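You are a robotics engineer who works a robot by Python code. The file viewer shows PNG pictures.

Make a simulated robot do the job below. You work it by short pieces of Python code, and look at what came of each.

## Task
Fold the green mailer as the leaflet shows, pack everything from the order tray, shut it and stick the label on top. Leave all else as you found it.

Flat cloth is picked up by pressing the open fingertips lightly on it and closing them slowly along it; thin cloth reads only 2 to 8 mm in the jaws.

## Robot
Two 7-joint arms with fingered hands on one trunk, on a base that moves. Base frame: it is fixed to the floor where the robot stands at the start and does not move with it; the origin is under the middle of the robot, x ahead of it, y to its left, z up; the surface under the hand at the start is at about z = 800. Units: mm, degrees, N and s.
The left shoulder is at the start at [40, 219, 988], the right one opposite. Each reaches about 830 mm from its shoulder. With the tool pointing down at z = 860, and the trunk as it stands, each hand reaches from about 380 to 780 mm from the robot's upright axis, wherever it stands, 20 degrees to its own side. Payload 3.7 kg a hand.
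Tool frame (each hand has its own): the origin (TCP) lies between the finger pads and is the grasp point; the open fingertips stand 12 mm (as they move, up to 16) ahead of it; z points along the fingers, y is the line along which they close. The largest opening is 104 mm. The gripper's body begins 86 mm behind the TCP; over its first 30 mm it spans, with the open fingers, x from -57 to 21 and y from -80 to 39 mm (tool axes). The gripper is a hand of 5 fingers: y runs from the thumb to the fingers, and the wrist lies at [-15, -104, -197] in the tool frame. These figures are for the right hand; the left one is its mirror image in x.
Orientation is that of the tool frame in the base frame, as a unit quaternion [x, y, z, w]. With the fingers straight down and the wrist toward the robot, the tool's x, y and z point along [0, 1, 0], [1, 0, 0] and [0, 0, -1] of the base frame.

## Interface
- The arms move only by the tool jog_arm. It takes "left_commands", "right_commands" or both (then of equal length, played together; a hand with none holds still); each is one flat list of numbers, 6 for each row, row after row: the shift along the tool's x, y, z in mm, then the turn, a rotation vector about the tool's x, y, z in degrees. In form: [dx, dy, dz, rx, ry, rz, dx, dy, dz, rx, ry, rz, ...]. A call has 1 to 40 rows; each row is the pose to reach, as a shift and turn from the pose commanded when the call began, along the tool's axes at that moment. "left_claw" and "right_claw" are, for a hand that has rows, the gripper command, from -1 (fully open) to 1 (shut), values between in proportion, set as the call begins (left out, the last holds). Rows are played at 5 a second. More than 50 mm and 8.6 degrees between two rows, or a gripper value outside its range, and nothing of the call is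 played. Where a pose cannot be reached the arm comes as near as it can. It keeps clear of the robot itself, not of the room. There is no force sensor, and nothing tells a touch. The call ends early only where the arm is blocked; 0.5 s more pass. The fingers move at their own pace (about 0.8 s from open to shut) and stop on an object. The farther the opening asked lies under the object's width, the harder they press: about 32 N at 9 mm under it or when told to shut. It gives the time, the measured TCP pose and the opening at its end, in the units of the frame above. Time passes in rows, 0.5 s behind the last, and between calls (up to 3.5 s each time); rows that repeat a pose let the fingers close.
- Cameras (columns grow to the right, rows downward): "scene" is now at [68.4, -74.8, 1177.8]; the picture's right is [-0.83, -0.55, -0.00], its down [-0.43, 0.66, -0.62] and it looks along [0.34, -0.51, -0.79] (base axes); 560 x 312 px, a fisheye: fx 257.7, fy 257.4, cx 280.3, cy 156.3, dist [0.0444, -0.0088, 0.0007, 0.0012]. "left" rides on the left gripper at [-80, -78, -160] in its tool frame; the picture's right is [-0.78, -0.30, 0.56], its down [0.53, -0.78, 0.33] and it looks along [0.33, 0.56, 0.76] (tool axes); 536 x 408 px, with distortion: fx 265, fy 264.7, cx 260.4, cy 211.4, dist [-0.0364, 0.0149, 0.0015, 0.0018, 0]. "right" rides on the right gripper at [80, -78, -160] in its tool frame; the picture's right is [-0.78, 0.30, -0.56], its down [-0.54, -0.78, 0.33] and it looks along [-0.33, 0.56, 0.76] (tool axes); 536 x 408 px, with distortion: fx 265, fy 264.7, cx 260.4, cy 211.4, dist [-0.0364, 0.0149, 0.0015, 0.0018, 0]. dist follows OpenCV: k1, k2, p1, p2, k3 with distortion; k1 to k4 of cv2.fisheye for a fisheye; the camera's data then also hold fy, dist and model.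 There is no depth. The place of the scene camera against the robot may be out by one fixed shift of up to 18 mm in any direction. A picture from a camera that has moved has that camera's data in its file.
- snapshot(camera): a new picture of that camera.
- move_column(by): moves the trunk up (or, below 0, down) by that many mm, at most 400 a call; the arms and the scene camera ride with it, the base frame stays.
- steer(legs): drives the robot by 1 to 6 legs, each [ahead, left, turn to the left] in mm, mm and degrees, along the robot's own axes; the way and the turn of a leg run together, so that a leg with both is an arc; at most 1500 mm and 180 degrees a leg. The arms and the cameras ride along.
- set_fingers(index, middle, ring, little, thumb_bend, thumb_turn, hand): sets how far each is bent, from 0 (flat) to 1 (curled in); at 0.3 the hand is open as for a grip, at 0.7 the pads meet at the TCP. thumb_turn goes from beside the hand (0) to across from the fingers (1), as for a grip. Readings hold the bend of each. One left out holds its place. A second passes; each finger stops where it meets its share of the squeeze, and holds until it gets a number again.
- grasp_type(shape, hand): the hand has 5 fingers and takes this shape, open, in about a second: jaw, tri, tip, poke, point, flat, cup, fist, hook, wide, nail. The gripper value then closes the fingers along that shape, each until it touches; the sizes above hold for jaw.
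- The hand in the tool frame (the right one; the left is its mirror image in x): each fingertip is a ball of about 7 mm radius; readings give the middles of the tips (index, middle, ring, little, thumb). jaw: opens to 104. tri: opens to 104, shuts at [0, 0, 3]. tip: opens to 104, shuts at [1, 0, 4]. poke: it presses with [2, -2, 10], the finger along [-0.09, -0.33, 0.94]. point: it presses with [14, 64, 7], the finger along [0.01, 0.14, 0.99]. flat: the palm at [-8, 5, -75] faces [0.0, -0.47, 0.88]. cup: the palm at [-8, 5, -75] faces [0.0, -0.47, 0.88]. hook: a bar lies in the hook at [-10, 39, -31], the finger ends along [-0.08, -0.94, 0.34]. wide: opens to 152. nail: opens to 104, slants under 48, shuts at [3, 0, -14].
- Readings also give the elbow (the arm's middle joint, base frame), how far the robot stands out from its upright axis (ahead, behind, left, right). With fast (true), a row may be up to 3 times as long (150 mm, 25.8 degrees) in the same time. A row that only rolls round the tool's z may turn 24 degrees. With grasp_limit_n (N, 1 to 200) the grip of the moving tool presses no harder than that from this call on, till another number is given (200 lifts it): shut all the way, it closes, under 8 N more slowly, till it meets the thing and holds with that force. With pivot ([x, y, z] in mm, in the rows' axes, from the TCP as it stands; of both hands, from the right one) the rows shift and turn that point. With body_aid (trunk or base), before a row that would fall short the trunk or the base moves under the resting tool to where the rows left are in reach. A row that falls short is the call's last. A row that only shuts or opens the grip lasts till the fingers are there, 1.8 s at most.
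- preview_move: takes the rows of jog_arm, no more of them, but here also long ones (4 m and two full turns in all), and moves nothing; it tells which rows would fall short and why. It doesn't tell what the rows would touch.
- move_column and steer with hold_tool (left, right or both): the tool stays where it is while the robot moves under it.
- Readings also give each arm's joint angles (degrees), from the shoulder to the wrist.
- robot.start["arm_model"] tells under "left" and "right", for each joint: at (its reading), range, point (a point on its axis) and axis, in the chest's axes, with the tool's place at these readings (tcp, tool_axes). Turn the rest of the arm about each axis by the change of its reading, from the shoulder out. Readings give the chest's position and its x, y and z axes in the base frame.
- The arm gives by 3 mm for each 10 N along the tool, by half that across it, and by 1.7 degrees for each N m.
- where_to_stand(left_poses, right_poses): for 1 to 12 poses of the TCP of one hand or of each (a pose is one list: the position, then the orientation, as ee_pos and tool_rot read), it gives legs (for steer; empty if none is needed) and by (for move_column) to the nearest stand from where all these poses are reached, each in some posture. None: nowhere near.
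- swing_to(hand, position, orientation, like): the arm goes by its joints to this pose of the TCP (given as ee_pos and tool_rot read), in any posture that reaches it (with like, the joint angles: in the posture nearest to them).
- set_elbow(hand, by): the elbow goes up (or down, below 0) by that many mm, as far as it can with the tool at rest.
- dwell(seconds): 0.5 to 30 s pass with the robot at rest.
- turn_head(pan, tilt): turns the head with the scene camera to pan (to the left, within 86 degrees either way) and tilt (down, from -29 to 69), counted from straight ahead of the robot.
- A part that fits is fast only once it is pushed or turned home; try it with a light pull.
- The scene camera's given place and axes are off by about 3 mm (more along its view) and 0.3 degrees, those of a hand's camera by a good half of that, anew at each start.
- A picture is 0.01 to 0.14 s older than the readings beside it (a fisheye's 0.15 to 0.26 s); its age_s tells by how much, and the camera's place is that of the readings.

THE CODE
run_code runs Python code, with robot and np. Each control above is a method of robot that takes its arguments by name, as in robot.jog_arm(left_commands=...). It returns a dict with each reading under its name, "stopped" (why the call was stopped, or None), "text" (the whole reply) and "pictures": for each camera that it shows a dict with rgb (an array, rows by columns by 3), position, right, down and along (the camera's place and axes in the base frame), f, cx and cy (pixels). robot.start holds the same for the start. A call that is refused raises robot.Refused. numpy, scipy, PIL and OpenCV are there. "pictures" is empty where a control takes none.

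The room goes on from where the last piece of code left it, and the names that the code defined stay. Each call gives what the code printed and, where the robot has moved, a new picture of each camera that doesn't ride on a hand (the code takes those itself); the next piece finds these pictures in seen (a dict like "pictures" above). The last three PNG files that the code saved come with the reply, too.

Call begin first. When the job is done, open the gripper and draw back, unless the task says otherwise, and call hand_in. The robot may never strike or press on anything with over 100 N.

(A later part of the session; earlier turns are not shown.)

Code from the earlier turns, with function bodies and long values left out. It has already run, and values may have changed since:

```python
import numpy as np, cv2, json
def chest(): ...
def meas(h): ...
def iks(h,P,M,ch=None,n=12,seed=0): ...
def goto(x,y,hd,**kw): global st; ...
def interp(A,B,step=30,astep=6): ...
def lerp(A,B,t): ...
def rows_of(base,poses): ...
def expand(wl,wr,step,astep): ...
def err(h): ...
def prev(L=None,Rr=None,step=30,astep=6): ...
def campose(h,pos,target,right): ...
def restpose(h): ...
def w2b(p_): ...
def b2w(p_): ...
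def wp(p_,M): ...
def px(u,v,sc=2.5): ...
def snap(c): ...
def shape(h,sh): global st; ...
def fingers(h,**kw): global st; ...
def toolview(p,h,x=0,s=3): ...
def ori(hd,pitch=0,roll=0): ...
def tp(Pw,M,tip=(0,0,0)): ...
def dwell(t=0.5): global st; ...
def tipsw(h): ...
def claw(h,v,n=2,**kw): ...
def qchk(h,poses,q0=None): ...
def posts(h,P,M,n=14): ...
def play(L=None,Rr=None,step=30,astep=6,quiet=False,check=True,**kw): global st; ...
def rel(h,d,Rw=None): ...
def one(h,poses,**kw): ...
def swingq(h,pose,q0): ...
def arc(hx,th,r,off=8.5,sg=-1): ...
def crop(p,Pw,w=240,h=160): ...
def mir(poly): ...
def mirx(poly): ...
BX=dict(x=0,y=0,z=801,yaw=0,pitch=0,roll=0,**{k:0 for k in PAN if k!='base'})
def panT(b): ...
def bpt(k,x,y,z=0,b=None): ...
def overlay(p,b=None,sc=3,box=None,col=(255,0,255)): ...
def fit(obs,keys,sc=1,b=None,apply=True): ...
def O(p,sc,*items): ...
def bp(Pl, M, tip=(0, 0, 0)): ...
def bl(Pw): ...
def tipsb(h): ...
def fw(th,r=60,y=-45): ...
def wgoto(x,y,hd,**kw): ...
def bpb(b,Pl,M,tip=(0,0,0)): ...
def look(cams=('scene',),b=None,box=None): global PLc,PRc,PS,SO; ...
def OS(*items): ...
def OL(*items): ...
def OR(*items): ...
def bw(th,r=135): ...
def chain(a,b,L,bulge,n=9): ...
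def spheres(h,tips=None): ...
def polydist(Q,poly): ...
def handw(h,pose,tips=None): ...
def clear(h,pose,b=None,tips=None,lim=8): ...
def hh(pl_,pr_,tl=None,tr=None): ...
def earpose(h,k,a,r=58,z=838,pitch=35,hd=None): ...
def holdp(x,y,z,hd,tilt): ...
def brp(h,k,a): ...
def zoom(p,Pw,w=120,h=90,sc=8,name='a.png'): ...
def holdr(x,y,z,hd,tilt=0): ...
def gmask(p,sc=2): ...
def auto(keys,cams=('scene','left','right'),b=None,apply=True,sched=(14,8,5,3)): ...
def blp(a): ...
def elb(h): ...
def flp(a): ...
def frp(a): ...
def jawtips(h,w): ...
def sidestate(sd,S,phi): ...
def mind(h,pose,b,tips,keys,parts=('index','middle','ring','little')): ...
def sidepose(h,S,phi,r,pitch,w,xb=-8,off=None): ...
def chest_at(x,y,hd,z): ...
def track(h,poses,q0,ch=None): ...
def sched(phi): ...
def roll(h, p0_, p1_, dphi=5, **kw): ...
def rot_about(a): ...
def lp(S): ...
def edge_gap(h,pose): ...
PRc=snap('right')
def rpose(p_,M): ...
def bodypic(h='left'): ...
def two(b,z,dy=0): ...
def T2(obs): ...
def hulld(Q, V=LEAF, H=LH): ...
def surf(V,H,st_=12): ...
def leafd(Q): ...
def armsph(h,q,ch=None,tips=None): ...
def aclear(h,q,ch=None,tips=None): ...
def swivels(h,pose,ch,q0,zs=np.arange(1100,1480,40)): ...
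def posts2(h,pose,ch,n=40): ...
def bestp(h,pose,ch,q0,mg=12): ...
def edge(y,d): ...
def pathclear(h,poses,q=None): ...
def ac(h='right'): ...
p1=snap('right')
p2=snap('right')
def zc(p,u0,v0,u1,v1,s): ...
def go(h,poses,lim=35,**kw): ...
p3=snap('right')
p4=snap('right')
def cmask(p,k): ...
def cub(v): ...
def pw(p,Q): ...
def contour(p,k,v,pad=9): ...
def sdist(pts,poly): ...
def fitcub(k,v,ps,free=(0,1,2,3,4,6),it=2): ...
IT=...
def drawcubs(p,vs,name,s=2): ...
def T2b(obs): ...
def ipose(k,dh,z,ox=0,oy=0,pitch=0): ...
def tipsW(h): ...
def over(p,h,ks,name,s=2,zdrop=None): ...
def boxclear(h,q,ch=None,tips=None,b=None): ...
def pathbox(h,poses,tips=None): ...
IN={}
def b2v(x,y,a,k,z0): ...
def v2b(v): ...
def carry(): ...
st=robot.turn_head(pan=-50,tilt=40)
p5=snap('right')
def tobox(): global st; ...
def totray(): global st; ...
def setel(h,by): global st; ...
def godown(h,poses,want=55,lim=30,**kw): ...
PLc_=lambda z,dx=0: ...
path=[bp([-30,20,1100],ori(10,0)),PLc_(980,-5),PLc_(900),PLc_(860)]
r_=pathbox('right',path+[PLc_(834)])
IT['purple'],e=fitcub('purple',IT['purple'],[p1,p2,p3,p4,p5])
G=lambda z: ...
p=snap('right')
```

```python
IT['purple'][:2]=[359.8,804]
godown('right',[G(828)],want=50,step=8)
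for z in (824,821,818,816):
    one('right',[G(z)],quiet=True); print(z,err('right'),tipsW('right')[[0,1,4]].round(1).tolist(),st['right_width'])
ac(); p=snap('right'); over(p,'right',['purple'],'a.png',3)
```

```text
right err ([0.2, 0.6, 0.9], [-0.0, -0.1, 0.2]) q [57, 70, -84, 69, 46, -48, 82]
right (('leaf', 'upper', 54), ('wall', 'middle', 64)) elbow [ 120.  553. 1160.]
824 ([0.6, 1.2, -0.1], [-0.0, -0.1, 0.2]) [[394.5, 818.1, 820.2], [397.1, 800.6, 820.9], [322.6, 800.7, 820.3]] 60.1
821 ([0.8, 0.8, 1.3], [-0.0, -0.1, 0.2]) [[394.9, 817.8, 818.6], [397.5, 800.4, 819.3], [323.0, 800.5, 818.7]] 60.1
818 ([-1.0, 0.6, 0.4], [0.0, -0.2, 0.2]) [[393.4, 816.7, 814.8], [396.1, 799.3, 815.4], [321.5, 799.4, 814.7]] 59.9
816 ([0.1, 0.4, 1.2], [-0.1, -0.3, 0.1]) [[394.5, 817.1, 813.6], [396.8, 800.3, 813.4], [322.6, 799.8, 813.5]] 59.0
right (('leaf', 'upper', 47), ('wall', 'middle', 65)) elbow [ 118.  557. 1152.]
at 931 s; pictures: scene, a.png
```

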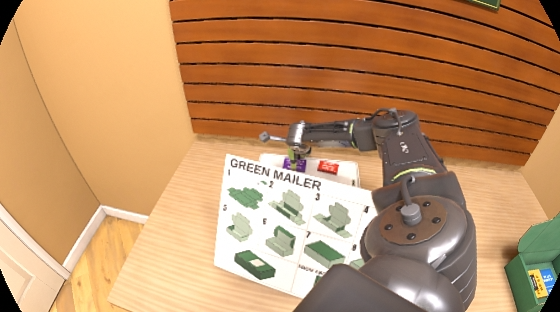

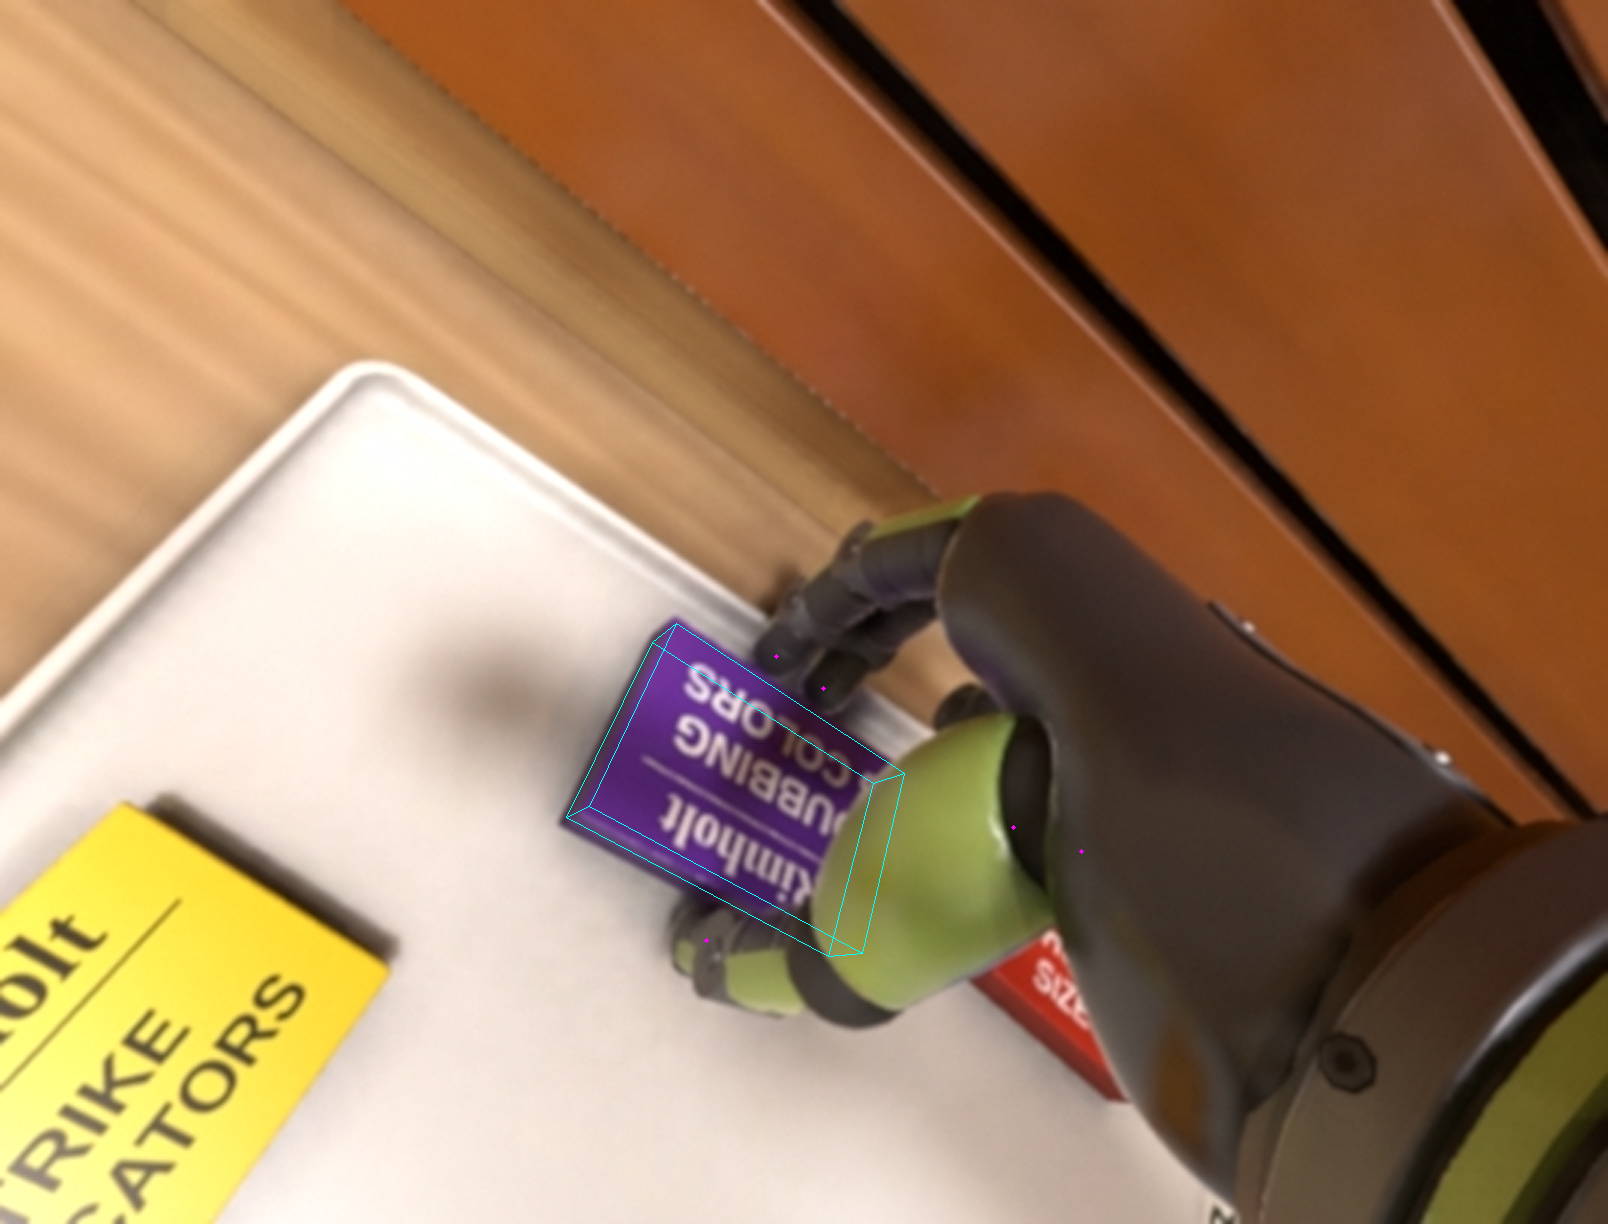

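```python
one('right',[G(815.5)],quiet=True)
claw('right',0.55,5,grasp_limit_n=12); print(st['right_width'],st['right_fingertips'],err('right'))
go('right',[G(845)],step=8); print(st['right_width'],st['right_fingertips'])
go('right',[G(920)],step=15)
p=snap('right'); over(p,'right',['purple'],'a.png',2)
```

```text
48.5 [[8.3, 30.8, 3.9], [-9.0, 31.3, 4.1], [-24.6, -5.9, -64.0], [-36.2, -6.7, -69.2], [0.2, -33.6, 3.3]] ([-0.9, 0.9, 0.5], [0.2, 0.0, 0.1])
right err ([0.2, 2.1, 1.0], [0.1, -0.2, 0.3]) q [58, 72, -82, 71, 46, -51, 80]
right (('leaf', 'upper', 59), ('wall', 'middle', 67)) elbow [ 123.  542. 1168.]
48.5 [[8.3, 30.8, 3.9], [-9.0, 31.3, 4.1], [-24.2, -5.5, -64.8], [-37.0, -6.8, -69.7], [0.2, -33.6, 3.3]]
right err ([0.5, -0.3, 1.0], [0.1, -0.2, 0.3]) q [64, 77, -78, 78, 50, -60, 74]
right (('leaf', 'upper', 79), ('wall', 'middle', 67)) elbow [ 121.  520. 1189.]
at 938 s; pictures: scene, a.png
```

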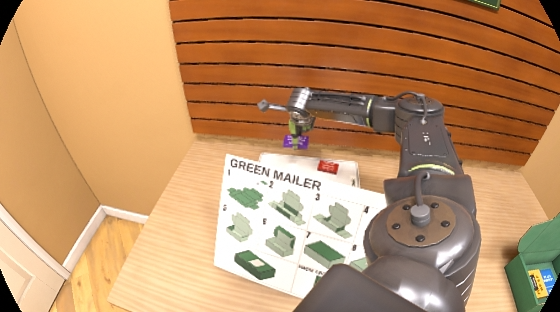

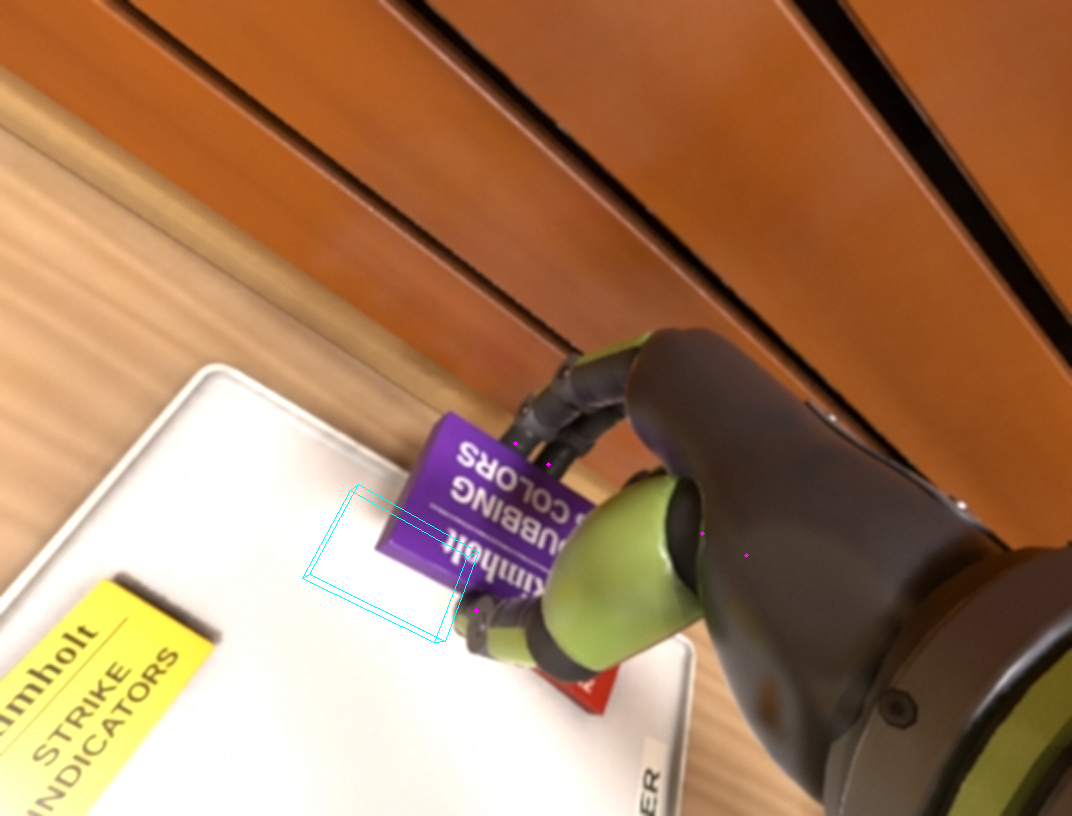

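```python
go('right',[tp([300,740,1080],ori(40,0))]); tobox()
PLc_=lambda z,dx=0: bp([5+dx,-52,z],ori(0,0.7))
path=[bp([-30,-50,1100],ori(10,0)),PLc_(980,-5),PLc_(900),PLc_(855)]
r_=pathbox('right',path+[PLc_(827)]); print(min(r_),r_[-1])
one('right',path); print(st['right_width'],clear('right',meas('right'),lim=20)); look(['scene','right'],BX)
```

```text
right err ([-1.7, 0.3, 1.6], [0.1, -0.1, 0.2]) q [76, 101, -69, 99, 78, -63, 26]
right (('leaf', 'upper', 123), ('wall', 'middle', 139)) elbow [  81.  408. 1243.]
right err ([-1.0, -0.1, -0.4], [0.4, 0.0, 0.0]) q [87, 106, -53, 112, 117, -86, -16]
right (('leaf', 'upper', 129), ('wall', 'fore', 311)) elbow [  62.  383. 1240.]
base [-71.9, -3.0, -22.0] None
W [-465.  106.    0.] 9.2
width 47.6
(((14, 'base', 'middleT'), 91), 0.0, [48, 68, -79, 111, 27, -49, 69]) (((14, 'base', 'middleT'), 91), 0.0, [48, 68, -79, 111, 27, -49, 69])
right err ([1.1, -1.4, -0.9], [-0.3, 0.1, -0.2]) q [48, 70, -76, 114, 30, -52, 66]
47.0 lid/middle:17 B/middle:17
at 958 s; pictures: scene, a.png, b.png
```

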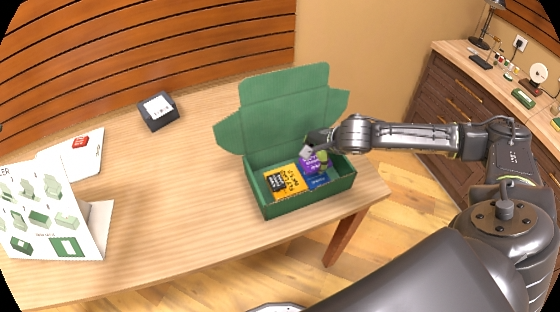

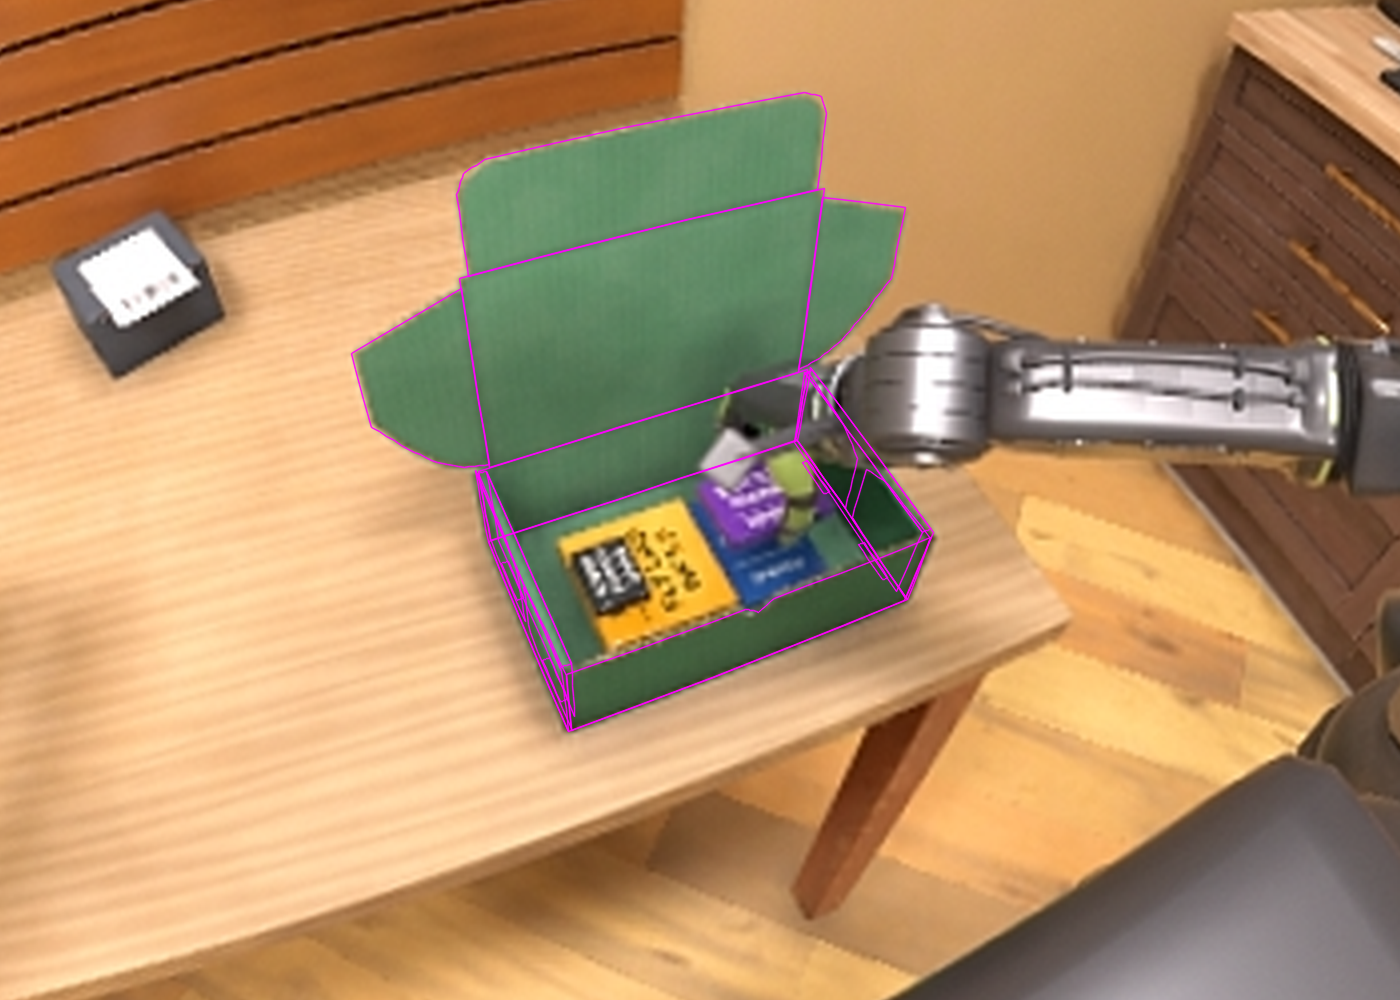

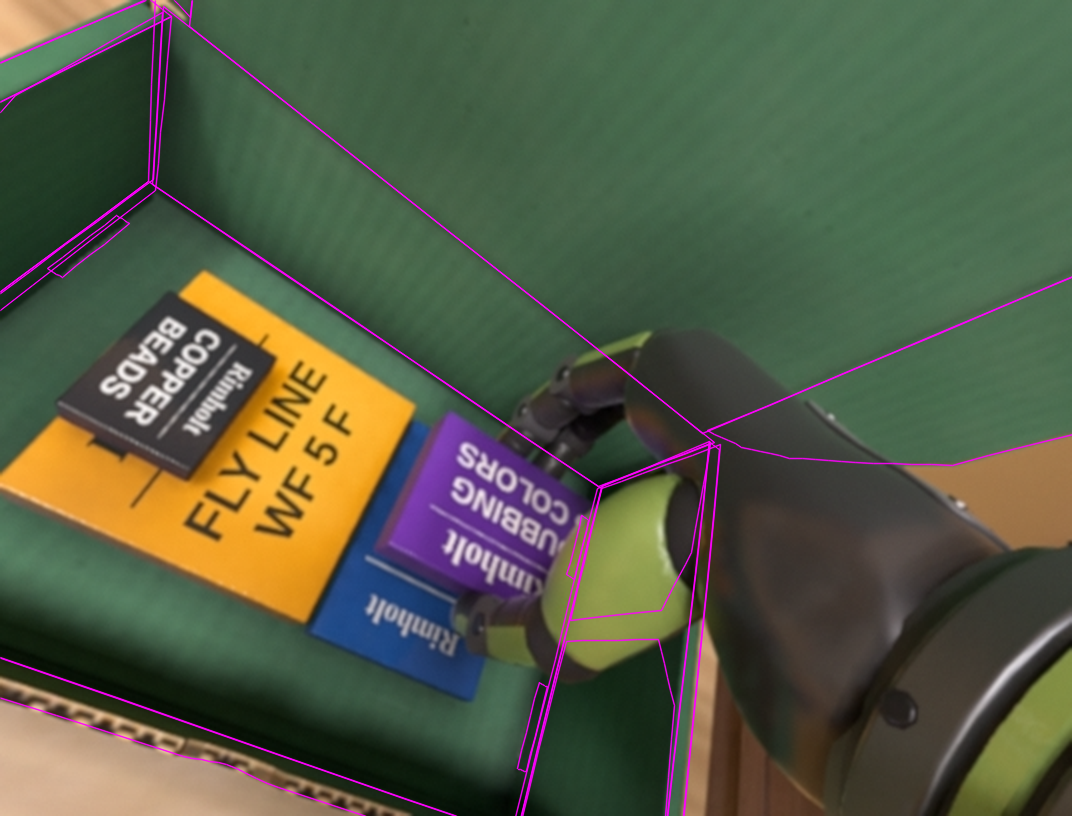

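```python
PLc_=lambda z,dx=0: bp([4+dx,-50.5,z],ori(0,0.7))
one('right',[PLc_(830)],step=8); one('right',[PLc_(826.5)],step=8); print(tipsW('right')[[0,1,4]].round(1).tolist())
claw('right',1-64/52,4); print(st['right_width'])
one('right',[PLc_(860)],step=8)
one('right',[PLc_(950,-3),bp([-40,-30,1030],ori(10,-10))]); look(['scene','right'],BX)
IN['purple'],e=fitcub('purple',b2v(4,-51,0,'purple',814),[PRc],free=(0,1,2)); print(v2b(IN['purple']),e)
```

```text
right err ([0.8, -0.9, 0.1], [-0.2, 0.1, -0.2]) q [47, 68, -79, 112, 26, -50, 69]
right err ([-0.1, -1.0, -0.0], [-0.3, 0.1, -0.2]) q [47, 68, -79, 111, 26, -50, 69]
[[56.2, -110.9, 823.0], [60.1, -128.8, 822.9], [-6.1, -129.1, 822.7]]
65.0
right err ([0.8, -0.7, 0.4], [-0.3, 0.1, -0.2]) q [50, 70, -77, 116, 31, -53, 66]
right err ([0.6, 0.6, -0.8], [-0.2, 0.2, -0.1]) q [72, 74, -66, 126, 71, -78, 43]
[  4.3 -51.5   0.2] 0.5016128934982939
at 968 s; pictures: scene, a.png, b.png
```

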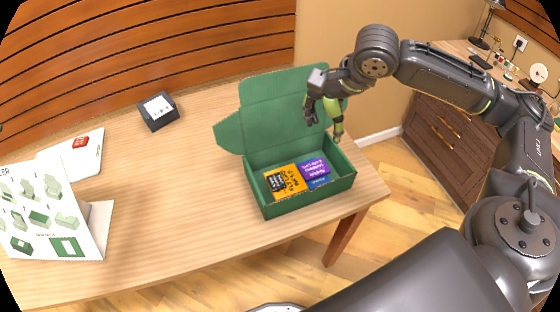

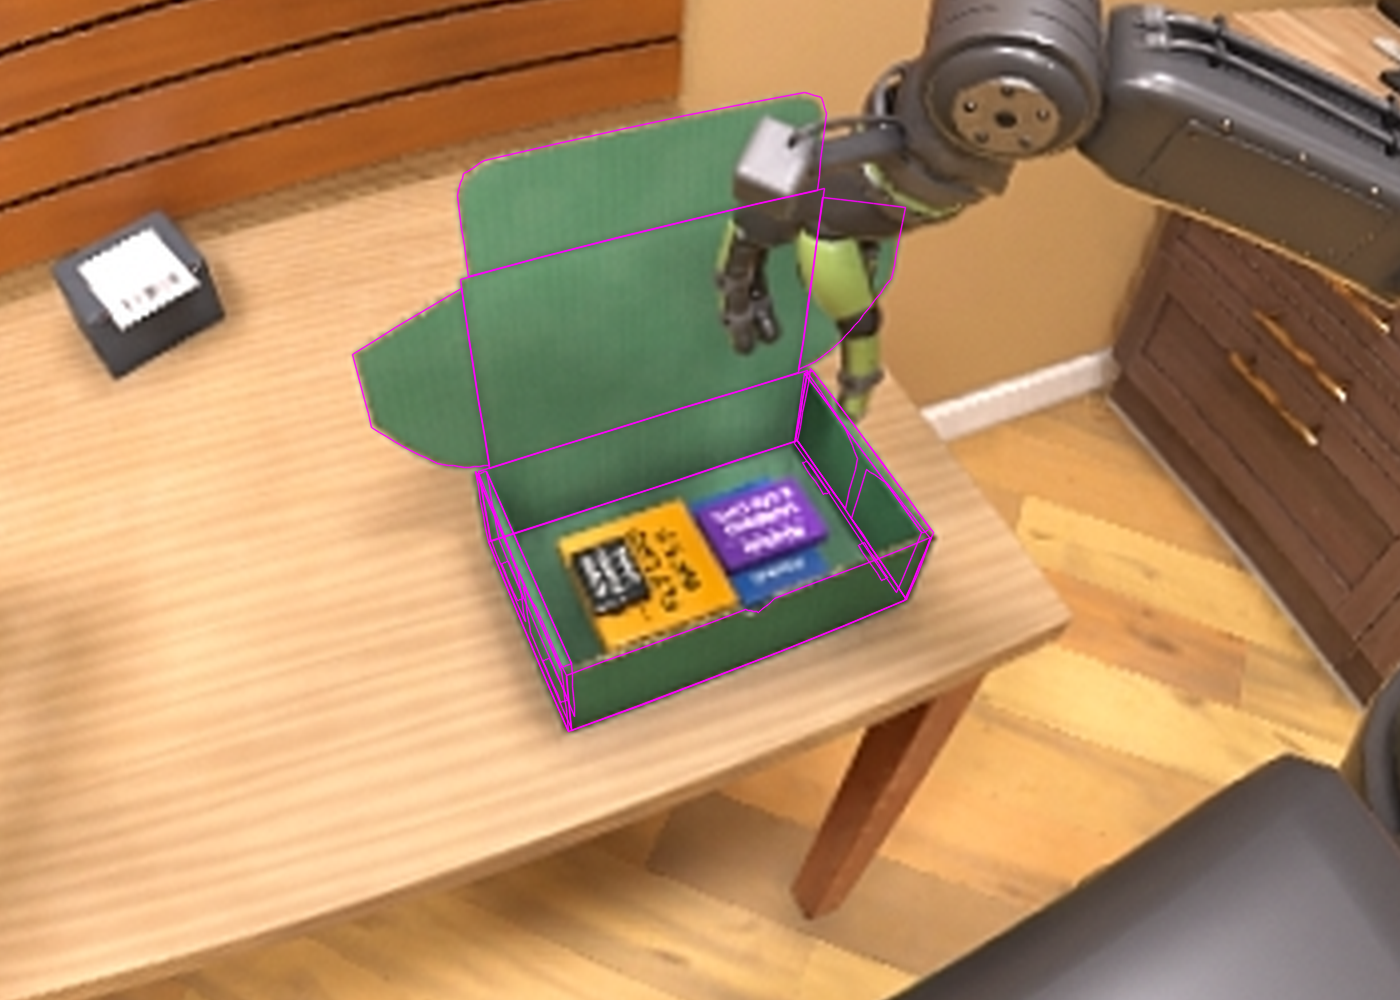

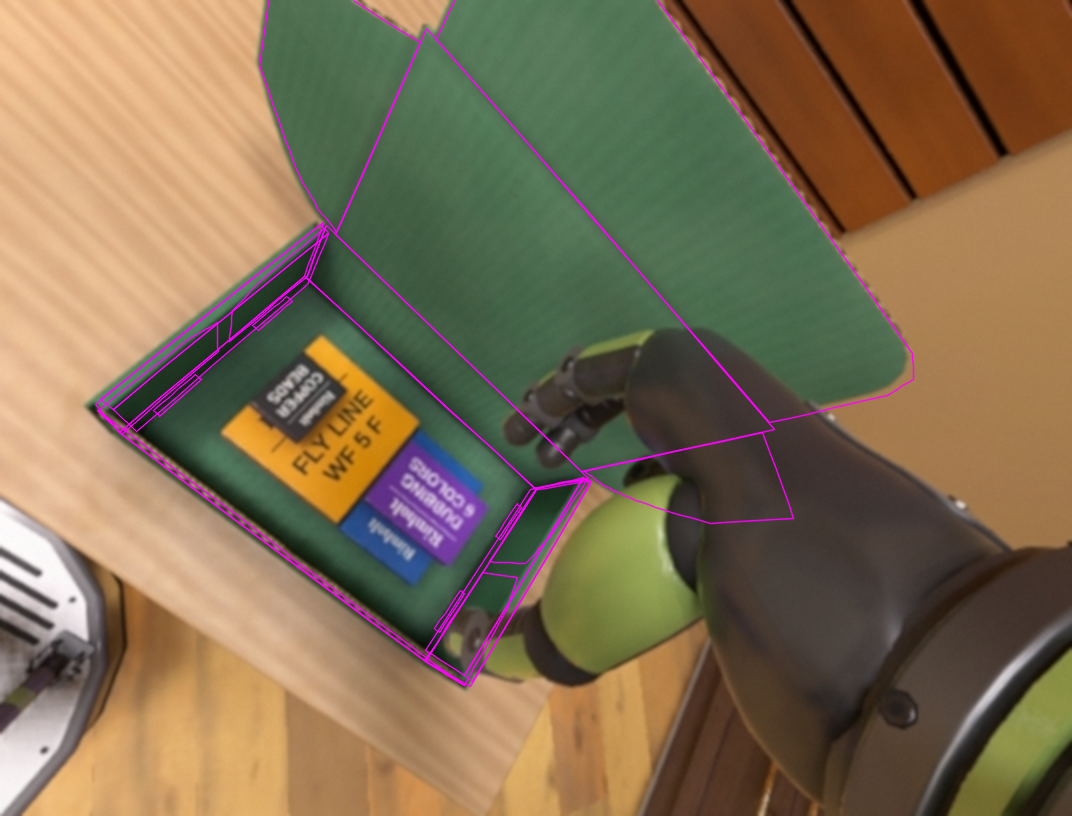

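```python
HT=(-405,660,65); totray()
claw('right',1-6/52,4); print(st['right_width'],st['right_fingertips'])
IT['yellow'],e=fitcub('yellow',IT['yellow'],[p1,p2,p3,p4,p5]); print(IT['yellow'].round(1),e)
TM=np.array(st['right_fingertips'][1])
PU=lambda x,z,y=878: tp([x,y,z],ori(70,0,12),TM)
path=[tp([260,800,1100],ori(70,0)),PU(260,950),PU(200,860),PU(198,814.5),PU(270,814.5)]
for x in pathclear('right',expand(None,path,30,6)['right'])[::2]: print(x)
for a in swivels('right',PU(198,814.5),chest(),[60,70,-100,60,120,-40,-50],np.arange(1120,1240,20)): print('  end',a)
prev(None,path)
```

```text
right err ([0.8, 0.3, -1.6], [-0.4, -0.1, 0.4]) q [85, 106, -52, 111, 117, -85, -18]
base [266.2, 449.4, 34.3] None
W [-411.  668.    0.] 65.5
right (('leaf', 'upper', 127), ('wall', 'fore', 311)) elbow [  57.  417. 1242.]
5.8 [[9.2, 10.1, 3.6], [-8.2, 9.3, 2.5], [-25.1, -7.6, -56.8], [-36.0, -8.3, -61.8], [0.3, -11.0, 3.0]]
[250.1 879.6  -0.4  73.2  46.4 804.  818.5] 0.4440789336559545
(125, 'indexT', 292, 0.0, [83, 106, -54, 109, 114, -82, -18])
(126, 'upper', 249, 0.0, [81, 105, -59, 105, 109, -75, -16])
(123, 'upper', 205, 0.0, [78, 102, -62, 99, 104, -70, -14])
(118, 'upper', 162, 0.0, [76, 98, -65, 92, 99, -64, -11])
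(113, 'upper', 157, 0.0, [72, 96, -70, 90, 103, -56, -11])
(105, 'upper', 153, 0.0, [69, 91, -75, 86, 107, -49, -14])
(92, 'upper', 149, 0.0, [65, 86, -78, 80, 114, -43, -19])
(60, 'cam', 178, 0.0, [60, 86, -82, 85, 113, -34, -16])
(20, 'cam', 208, 0.0, [56, 84, -85, 89, 109, -24, -12])
(11, 'cam', 210, 0.0, [50, 80, -86, 84, 116, -19, -20])
(52, 'upper', 162, 0.0, [48, 76, -79, 71, 128, -27, -36])
  end (11, 60, 1138, [11, 75, -37, 84, 98, -29, -13])
  end (11, 60, 1140, [12, 75, -38, 84, 99, -28, -13])
  end (11, 58, 1160, [27, 78, -57, 84, 106, -24, -15])
  end (11, 49, 1179, [50, 80, -85, 84, 115, -19, -20])
  end (11, 30, 1199, [77, 79, -117, 84, 130, -15, -30])
  end (11, 6, 1218, [95, 76, -141, 84, 155, -11, -49])
every row is in reach
right fingertips at the last pose, as now bent (base frame): [[948.0, 289.0, 817.0], [958.0, 276.0, 814.0], [963.0, 243.0, 869.0], [970.0, 233.0, 872.0], [937.0, 269.0, 816.0]]
at 984 s; pictures: scene
```

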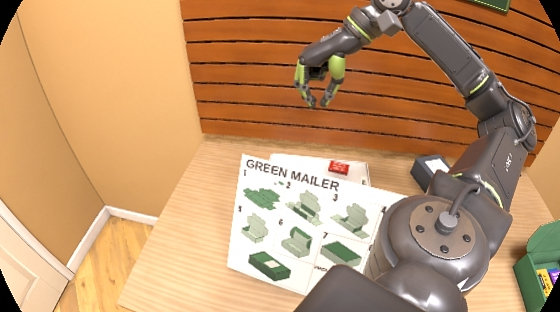

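```python
for hd,ro in[(70,20),(80,18),(80,22),(90,18)]:
    PU=lambda x,z,y=878: tp([x,y,z],ori(hd,0,ro),TM)
    out=[]
    for ps in (PU(200,850),PU(199,814.5),PU(270,814.5)):
        b_=bestp('right',ps,chest(),[60,70,-100,60,120,-40,-50],mg=20); out.append(b_)
    Q,r_,nm=handw('right',PU(240,814.5)); low=[(n_,round(z_)) for n_,z_ in zip(nm,Q[:,2]-r_) if z_<828]
    print(hd,ro,out,low)
```

```text
70 20 [(45, 45, 1160, [17, 79, -40, 81, 119, -34, -25]), (38, 31, 1159, [34, 78, -66, 77, 133, -28, -36]), (11, 35, 1119, [34, 67, -52, 52, 129, -46, -44])] [('index', 820), ('indexT', 812), ('middle', 821), ('middle', 812), ('middleT', 808), ('thumb', 819), ('thumbT', 810)]
80 18 [(47, 39, 1159, [29, 78, -52, 76, 125, -41, -39]), (47, 26, 1159, [43, 76, -75, 72, 138, -36, -49]), (11, 32, 1119, [42, 64, -59, 44, 132, -54, -57])] [('index', 820), ('indexT', 812), ('middle', 821), ('middle', 813), ('middleT', 808), ('thumb', 819), ('thumbT', 810)]
80 22 [(47, 31, 1159, [35, 77, -59, 72, 133, -44, -43]), (11, 39, 1120, [22, 70, -42, 67, 125, -46, -44]), (10, 25, 1118, [47, 62, -67, 36, 139, -60, -60])] [('index', 820), ('indexT', 813), ('middle', 820), ('middle', 812), ('middleT', 808), ('thumb', 819), ('thumbT', 810)]
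90 18 [(47, 32, 1159, [42, 75, -65, 69, 132, -49, -52]), (11, 40, 1120, [28, 69, -47, 64, 124, -52, -53]), (8, 26, 1116, [51, 58, -68, 28, 136, -67, -70])] [('index', 820), ('indexT', 812), ('middle', 821), ('middle', 813), ('middleT', 808), ('thumb', 819), ('thumbT', 810)]
at 984 s; pictures: none, as the robot has not moved
```

```python
res=[]
def bestp2(h,pose,ch,q0,mg=20):
    o=[a for a in swivels(h,pose,ch,q0,np.arange(1150,1270,25)) if a[1]>=mg]
    return max(o) if o else (-99,)
for base in [(-411,668,65.5),(edge(720,180),720,75),(edge(640,175),640,75)]:
    ch=chest_at(*base,1220)
    for hd,pi_,ro in[(70,0,18),(80,0,14),(60,-10,15),(60,0,22),(45,-15,15),(75,8,20),(20,-25,5)]:
        PU=lambda x,z,y=878: tp([x,y,z],ori(hd,pi_,ro),TM)
        o=[bestp2('right',ps,ch,[60,70,-100,60,120,-40,-50]) for ps in (PU(199,814.5),PU(262,814.5))]
        res.append((min(a[0] for a in o),np.round(base).tolist(),(hd,pi_,ro),o))
for r_ in sorted(res,key=lambda x:-x[0])[:8]: print(r_)
```

```text
(51, [-406.0, 720.0, 75.0], (20, -25, 5), [(51, 49, 1244, [-16, 97, -28, 95, 82, -36, 68]), (83, 52, 1207, [60, 89, -95, 79, 91, -43, 48])])
(51, [-391.0, 640.0, 75.0], (20, -25, 5), [(51, 55, 1174, [39, 81, -66, 89, 72, -54, 69]), (83, 33, 1199, [80, 78, -114, 74, 91, -46, 54])])
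(49, [-411.0, 668.0, 66.0], (20, -25, 5), [(49, 30, 1200, [84, 69, -117, 82, 82, -47, 65]), (77, 24, 1200, [86, 64, -123, 64, 100, -44, 46])])
(33, [-411.0, 668.0, 66.0], (80, 0, 14), [(33, 40, 1151, [31, 77, -59, 77, 124, -33, -40]), (39, 22, 1150, [52, 71, -82, 56, 142, -42, -57])])
(33, [-391.0, 640.0, 75.0], (80, 0, 14), [(33, 35, 1175, [-28, 83, -7, 85, 129, -26, -40]), (47, 30, 1151, [1, 79, -29, 67, 134, -38, -51])])
(32, [-411.0, 668.0, 66.0], (70, 0, 18), [(32, 42, 1151, [24, 78, -53, 80, 122, -28, -28]), (39, 22, 1150, [48, 73, -78, 60, 142, -37, -47])])
(32, [-391.0, 640.0, 75.0], (70, 0, 18), [(32, 29, 1175, [-37, 82, 2, 87, 126, -20, -28]), (46, 31, 1151, [-9, 79, -19, 70, 133, -33, -40])])
(32, [-391.0, 640.0, 75.0], (45, -15, 15), [(32, 46, 1155, [-20, 79, -5, 92, 78, -39, 36]), (82, 42, 1197, [68, 84, -105, 75, 111, -29, 12])])
at 984 s; pictures: none, as the robot has not moved
```

```python
claw('right',1-76/52,4); print(st['right_width'],st['right_fingertips'])
GY=lambda y,z,hd=88: tp([252,y,z],ori(hd,0.7))
for ps in (GY(865,850),GY(865,822),GY(850,816)): print(bestp2('right',ps,chest(),[60,70,-100,60,120,-40,-50],mg=15))
for base in [(-411,668,65.5),(edge(600,175),600,65),(edge(600,175),600,75),(edge(560,175),560,70)]:
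    ch=chest_at(*base,1220); print(np.round(base),[a for a in swivels('right',ipose('red',90,816,pitch=0.7),ch,[40,70,-60,40,120,-60,-80],np.arange(1120,1230,25))])
```

```text
76.9 [[9.1, 45.3, 3.6], [-8.0, 45.1, 4.5], [-25.1, -7.6, -56.8], [-36.0, -8.3, -61.8], [-0.1, -45.3, 2.9]]
(65, 28, 1199, [76, 78, -109, 72, 136, -30, -59])
(61, 29, 1174, [58, 76, -91, 68, 135, -30, -61])
(60, 27, 1174, [55, 77, -89, 69, 137, -29, -64])
[-411.  668.   66.] []
[-386.  600.   65.] [(23, 29, 1120, [35, 68, -50, 31, 133, -58, -85]), (40, 6, 1142, [50, 70, -86, 31, 158, -55, -91]), (40, 6, 1142, [50, 70, -86, 31, 158, -55, -91]), (40, 6, 1142, [50, 70, -86, 31, 158, -55, -91]), (40, 6, 1142, [50, 70, -86, 31, 158, -55, -91])]
[-386.  600.   75.] [(25, 33, 1122, [-11, 72, -2, 37, 131, -58, -86]), (42, 11, 1144, [-6, 78, -25, 37, 153, -55, -91]), (46, 6, 1150, [-3, 79, -33, 37, 158, -54, -93]), (46, 6, 1150, [-3, 79, -33, 37, 158, -54, -93]), (47, 6, 1150, [-3, 79, -33, 37, 158, -54, -93])]
[-381.  560.   70.] [(25, 34, 1120, [22, 71, -36, 36, 130, -55, -80]), (44, 12, 1144, [38, 74, -70, 36, 152, -51, -87]), (48, 6, 1149, [43, 75, -80, 36, 158, -50, -88]), (48, 6, 1149, [43, 75, -80, 36, 158, -50, -88]), (48, 6, 1149, [43, 75, -80, 37, 158, -50, -88])]
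at 987 s; pictures: scene
```

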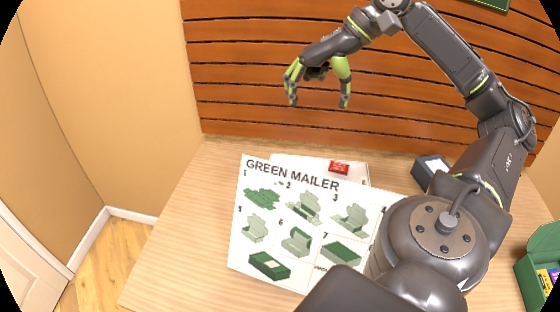

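```python
go('right',[tp([250,800,1100],ori(88,0))])
godown('right',[GY(850,1030),GY(865,970),GY(865,920),GY(865,880),GY(865,845)],step=20); dwell(0.5)
p=snap('right'); over(p,'right',['yellow'],'a.png',3,818); print(fitcub('yellow',IT['yellow'],[p,p2,p3,p4,p5])); print(tipsW('right').round(1))
```

```text
right err ([1.4, -1.8, 0.7], [-0.1, 0.0, 0.0]) q [76, 96, -64, 87, 110, -70, -33]
right (('leaf', 'upper', 115), ('wall', 'palm', 175)) elbow [  84.  464. 1238.]
right err ([0.2, -1.2, 2.6], [0.1, -0.2, -0.1]) q [70, 90, -70, 86, 110, -57, -33]
right (('leaf', 'upper', 106), ('wall', 'palm', 168)) elbow [ 102.  495. 1221.]
right err ([-0.6, 0.2, 0.7], [0.1, -0.1, -0.1]) q [64, 87, -74, 83, 111, -48, -36]
right (('leaf', 'upper', 97), ('wall', 'palm', 166)) elbow [ 106.  512. 1216.]
right err ([1.1, -0.7, 0.5], [0.1, -0.1, -0.1]) q [59, 85, -76, 80, 115, -41, -41]
right (('leaf', 'cam', 77), ('wall', 'palm', 165)) elbow [ 108.  519. 1205.]
right err ([0.7, -0.7, 0.6], [0.2, -0.1, -0.1]) q [55, 82, -77, 77, 119, -36, -47]
right (('leaf', 'cam', 69), ('wall', 'palm', 166)) elbow [ 112.  531. 1191.]
right err ([0.3, -0.8, 1.6], [0.2, -0.1, -0.1]) q [54, 79, -82, 73, 125, -32, -53]
right (('leaf', 'cam', 64), ('wall', 'palm', 165)) elbow [ 113.  546. 1179.]
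(array([250.0427149 , 879.91839222,  -0.30936182,  72.72873845,
        45.86787046, 804.        , 819.47068419]), 0.8189504828916876)
[[245.3 909.5 843.7]
 [262.3 908.7 842.7]
 [277.5 854.4 903.1]
 [288.4 853.2 908.1]
 [251.1 818.6 842.9]]
at 998 s; pictures: scene, a.png
```

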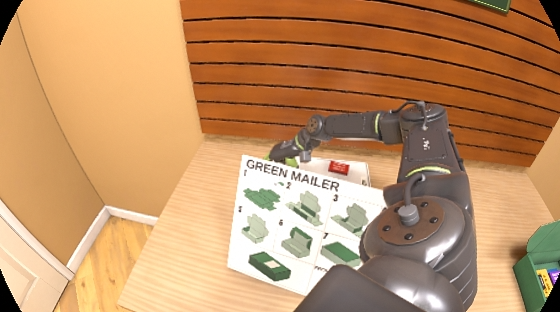

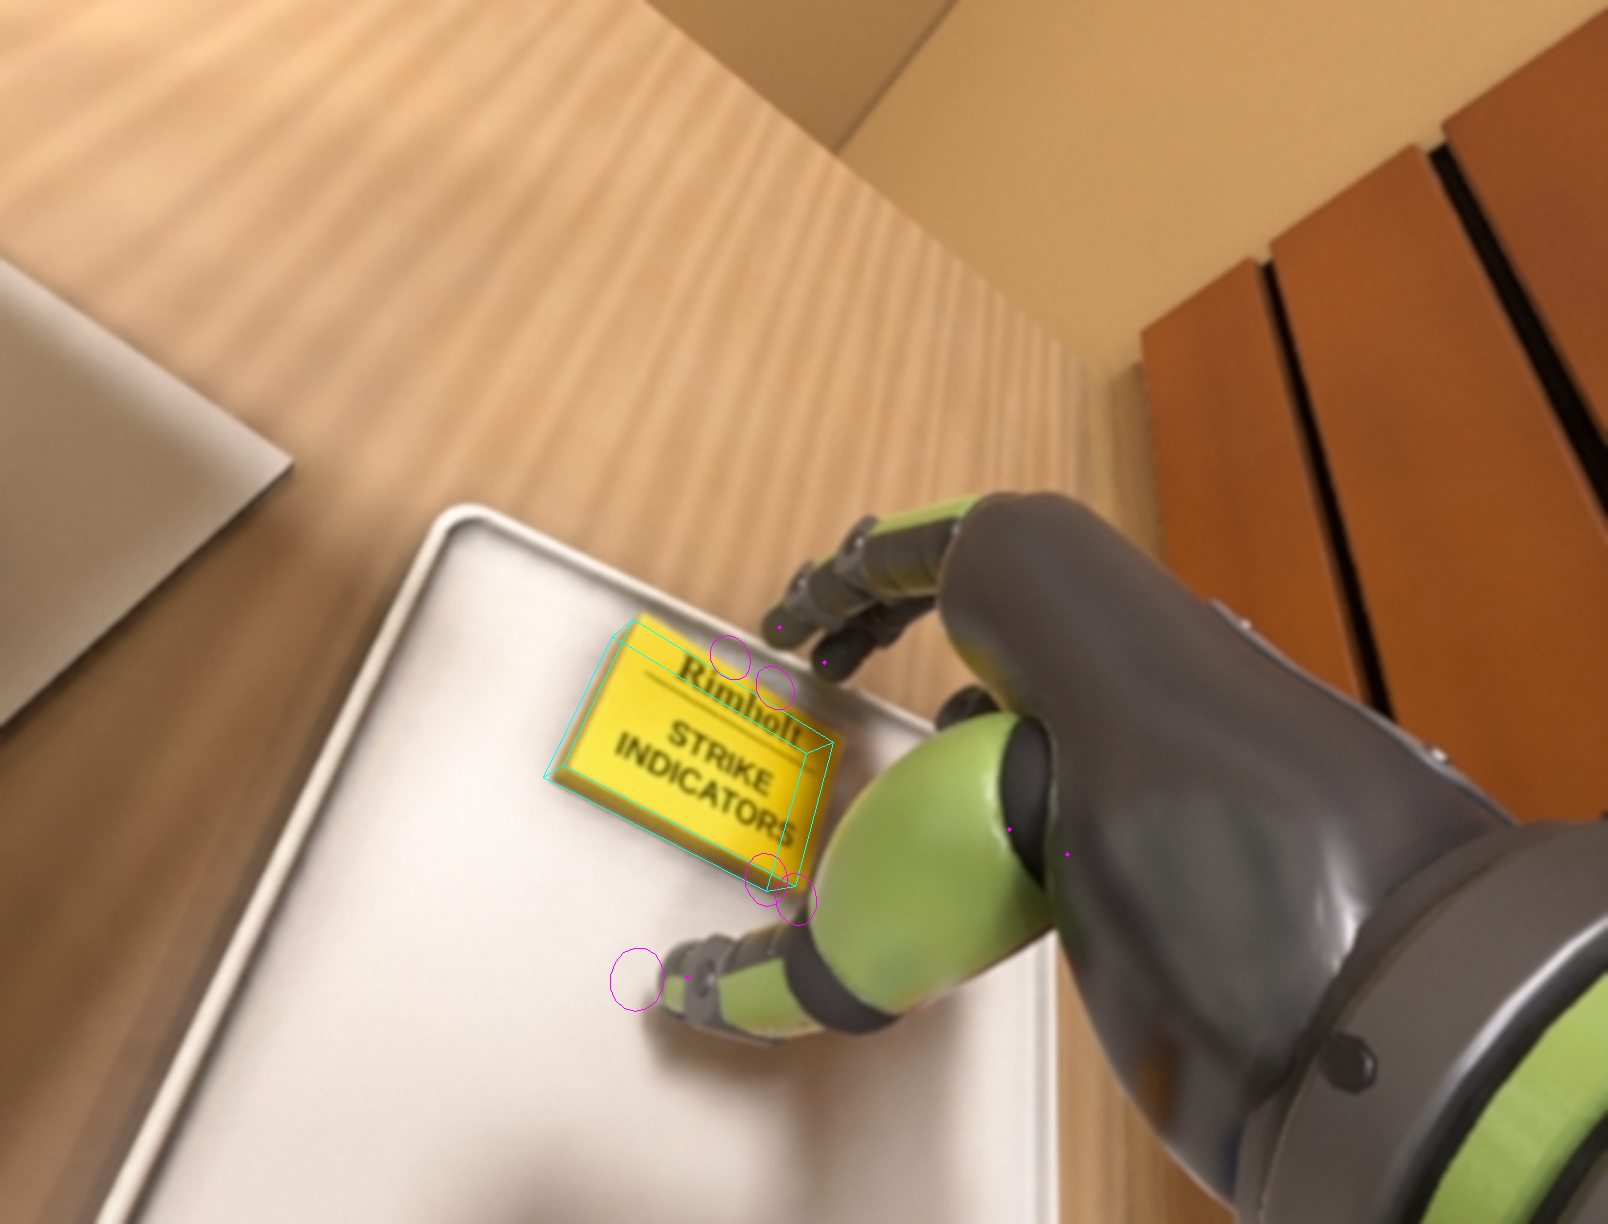

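```python
GY=lambda y,z,hd=89.5: tp([251,y,z],ori(hd,0.7))
godown('right',[GY(867.5,830)],want=50,step=8)
for z in (826,824,822,820.5,819):
    one('right',[GY(867.5,z)],quiet=True); e_=err('right'); print(z,e_,tipsW('right')[[0,1,4]].round(1).tolist(),st['right_width'])
    if e_[0][2]>3: break
ac(); p=snap('right'); over(p,'right',['yellow'],'a.png',3)
```

```text
right err ([0.3, 0.2, -0.0], [0.0, 0.1, -0.3]) q [52, 77, -81, 70, 128, -32, -57]
right (('leaf', 'upper', 59), ('wall', 'palm', 166)) elbow [ 112.  553. 1169.]
826 ([0.2, 0.4, 0.9], [0.1, -0.1, -0.3]) [[242.5, 913.4, 824.0], [259.6, 913.0, 823.1], [250.4, 822.7, 823.3]] 76.9
824 ([0.3, -0.1, 1.6], [0.1, -0.1, -0.3]) [[242.8, 913.0, 822.7], [259.9, 912.6, 821.8], [250.7, 822.3, 822.0]] 76.9
822 ([1.2, 0.1, 1.4], [0.1, -0.1, -0.3]) [[243.5, 913.6, 820.5], [260.6, 913.2, 819.6], [251.4, 822.9, 819.8]] 76.9
820.5 ([2.3, -0.8, 1.2], [0.0, -0.0, -0.4]) [[245.0, 913.5, 818.7], [262.1, 913.0, 817.8], [252.7, 822.7, 818.2]] 76.9
819 ([1.1, 0.2, 1.7], [0.1, -0.1, -0.2]) [[243.2, 913.7, 817.8], [260.3, 913.3, 816.9], [251.4, 823.0, 817.1]] 76.9
right (('leaf', 'upper', 54), ('wall', 'palm', 167)) elbow [ 113.  560. 1165.]
at 1003 s; pictures: scene, a.png
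```

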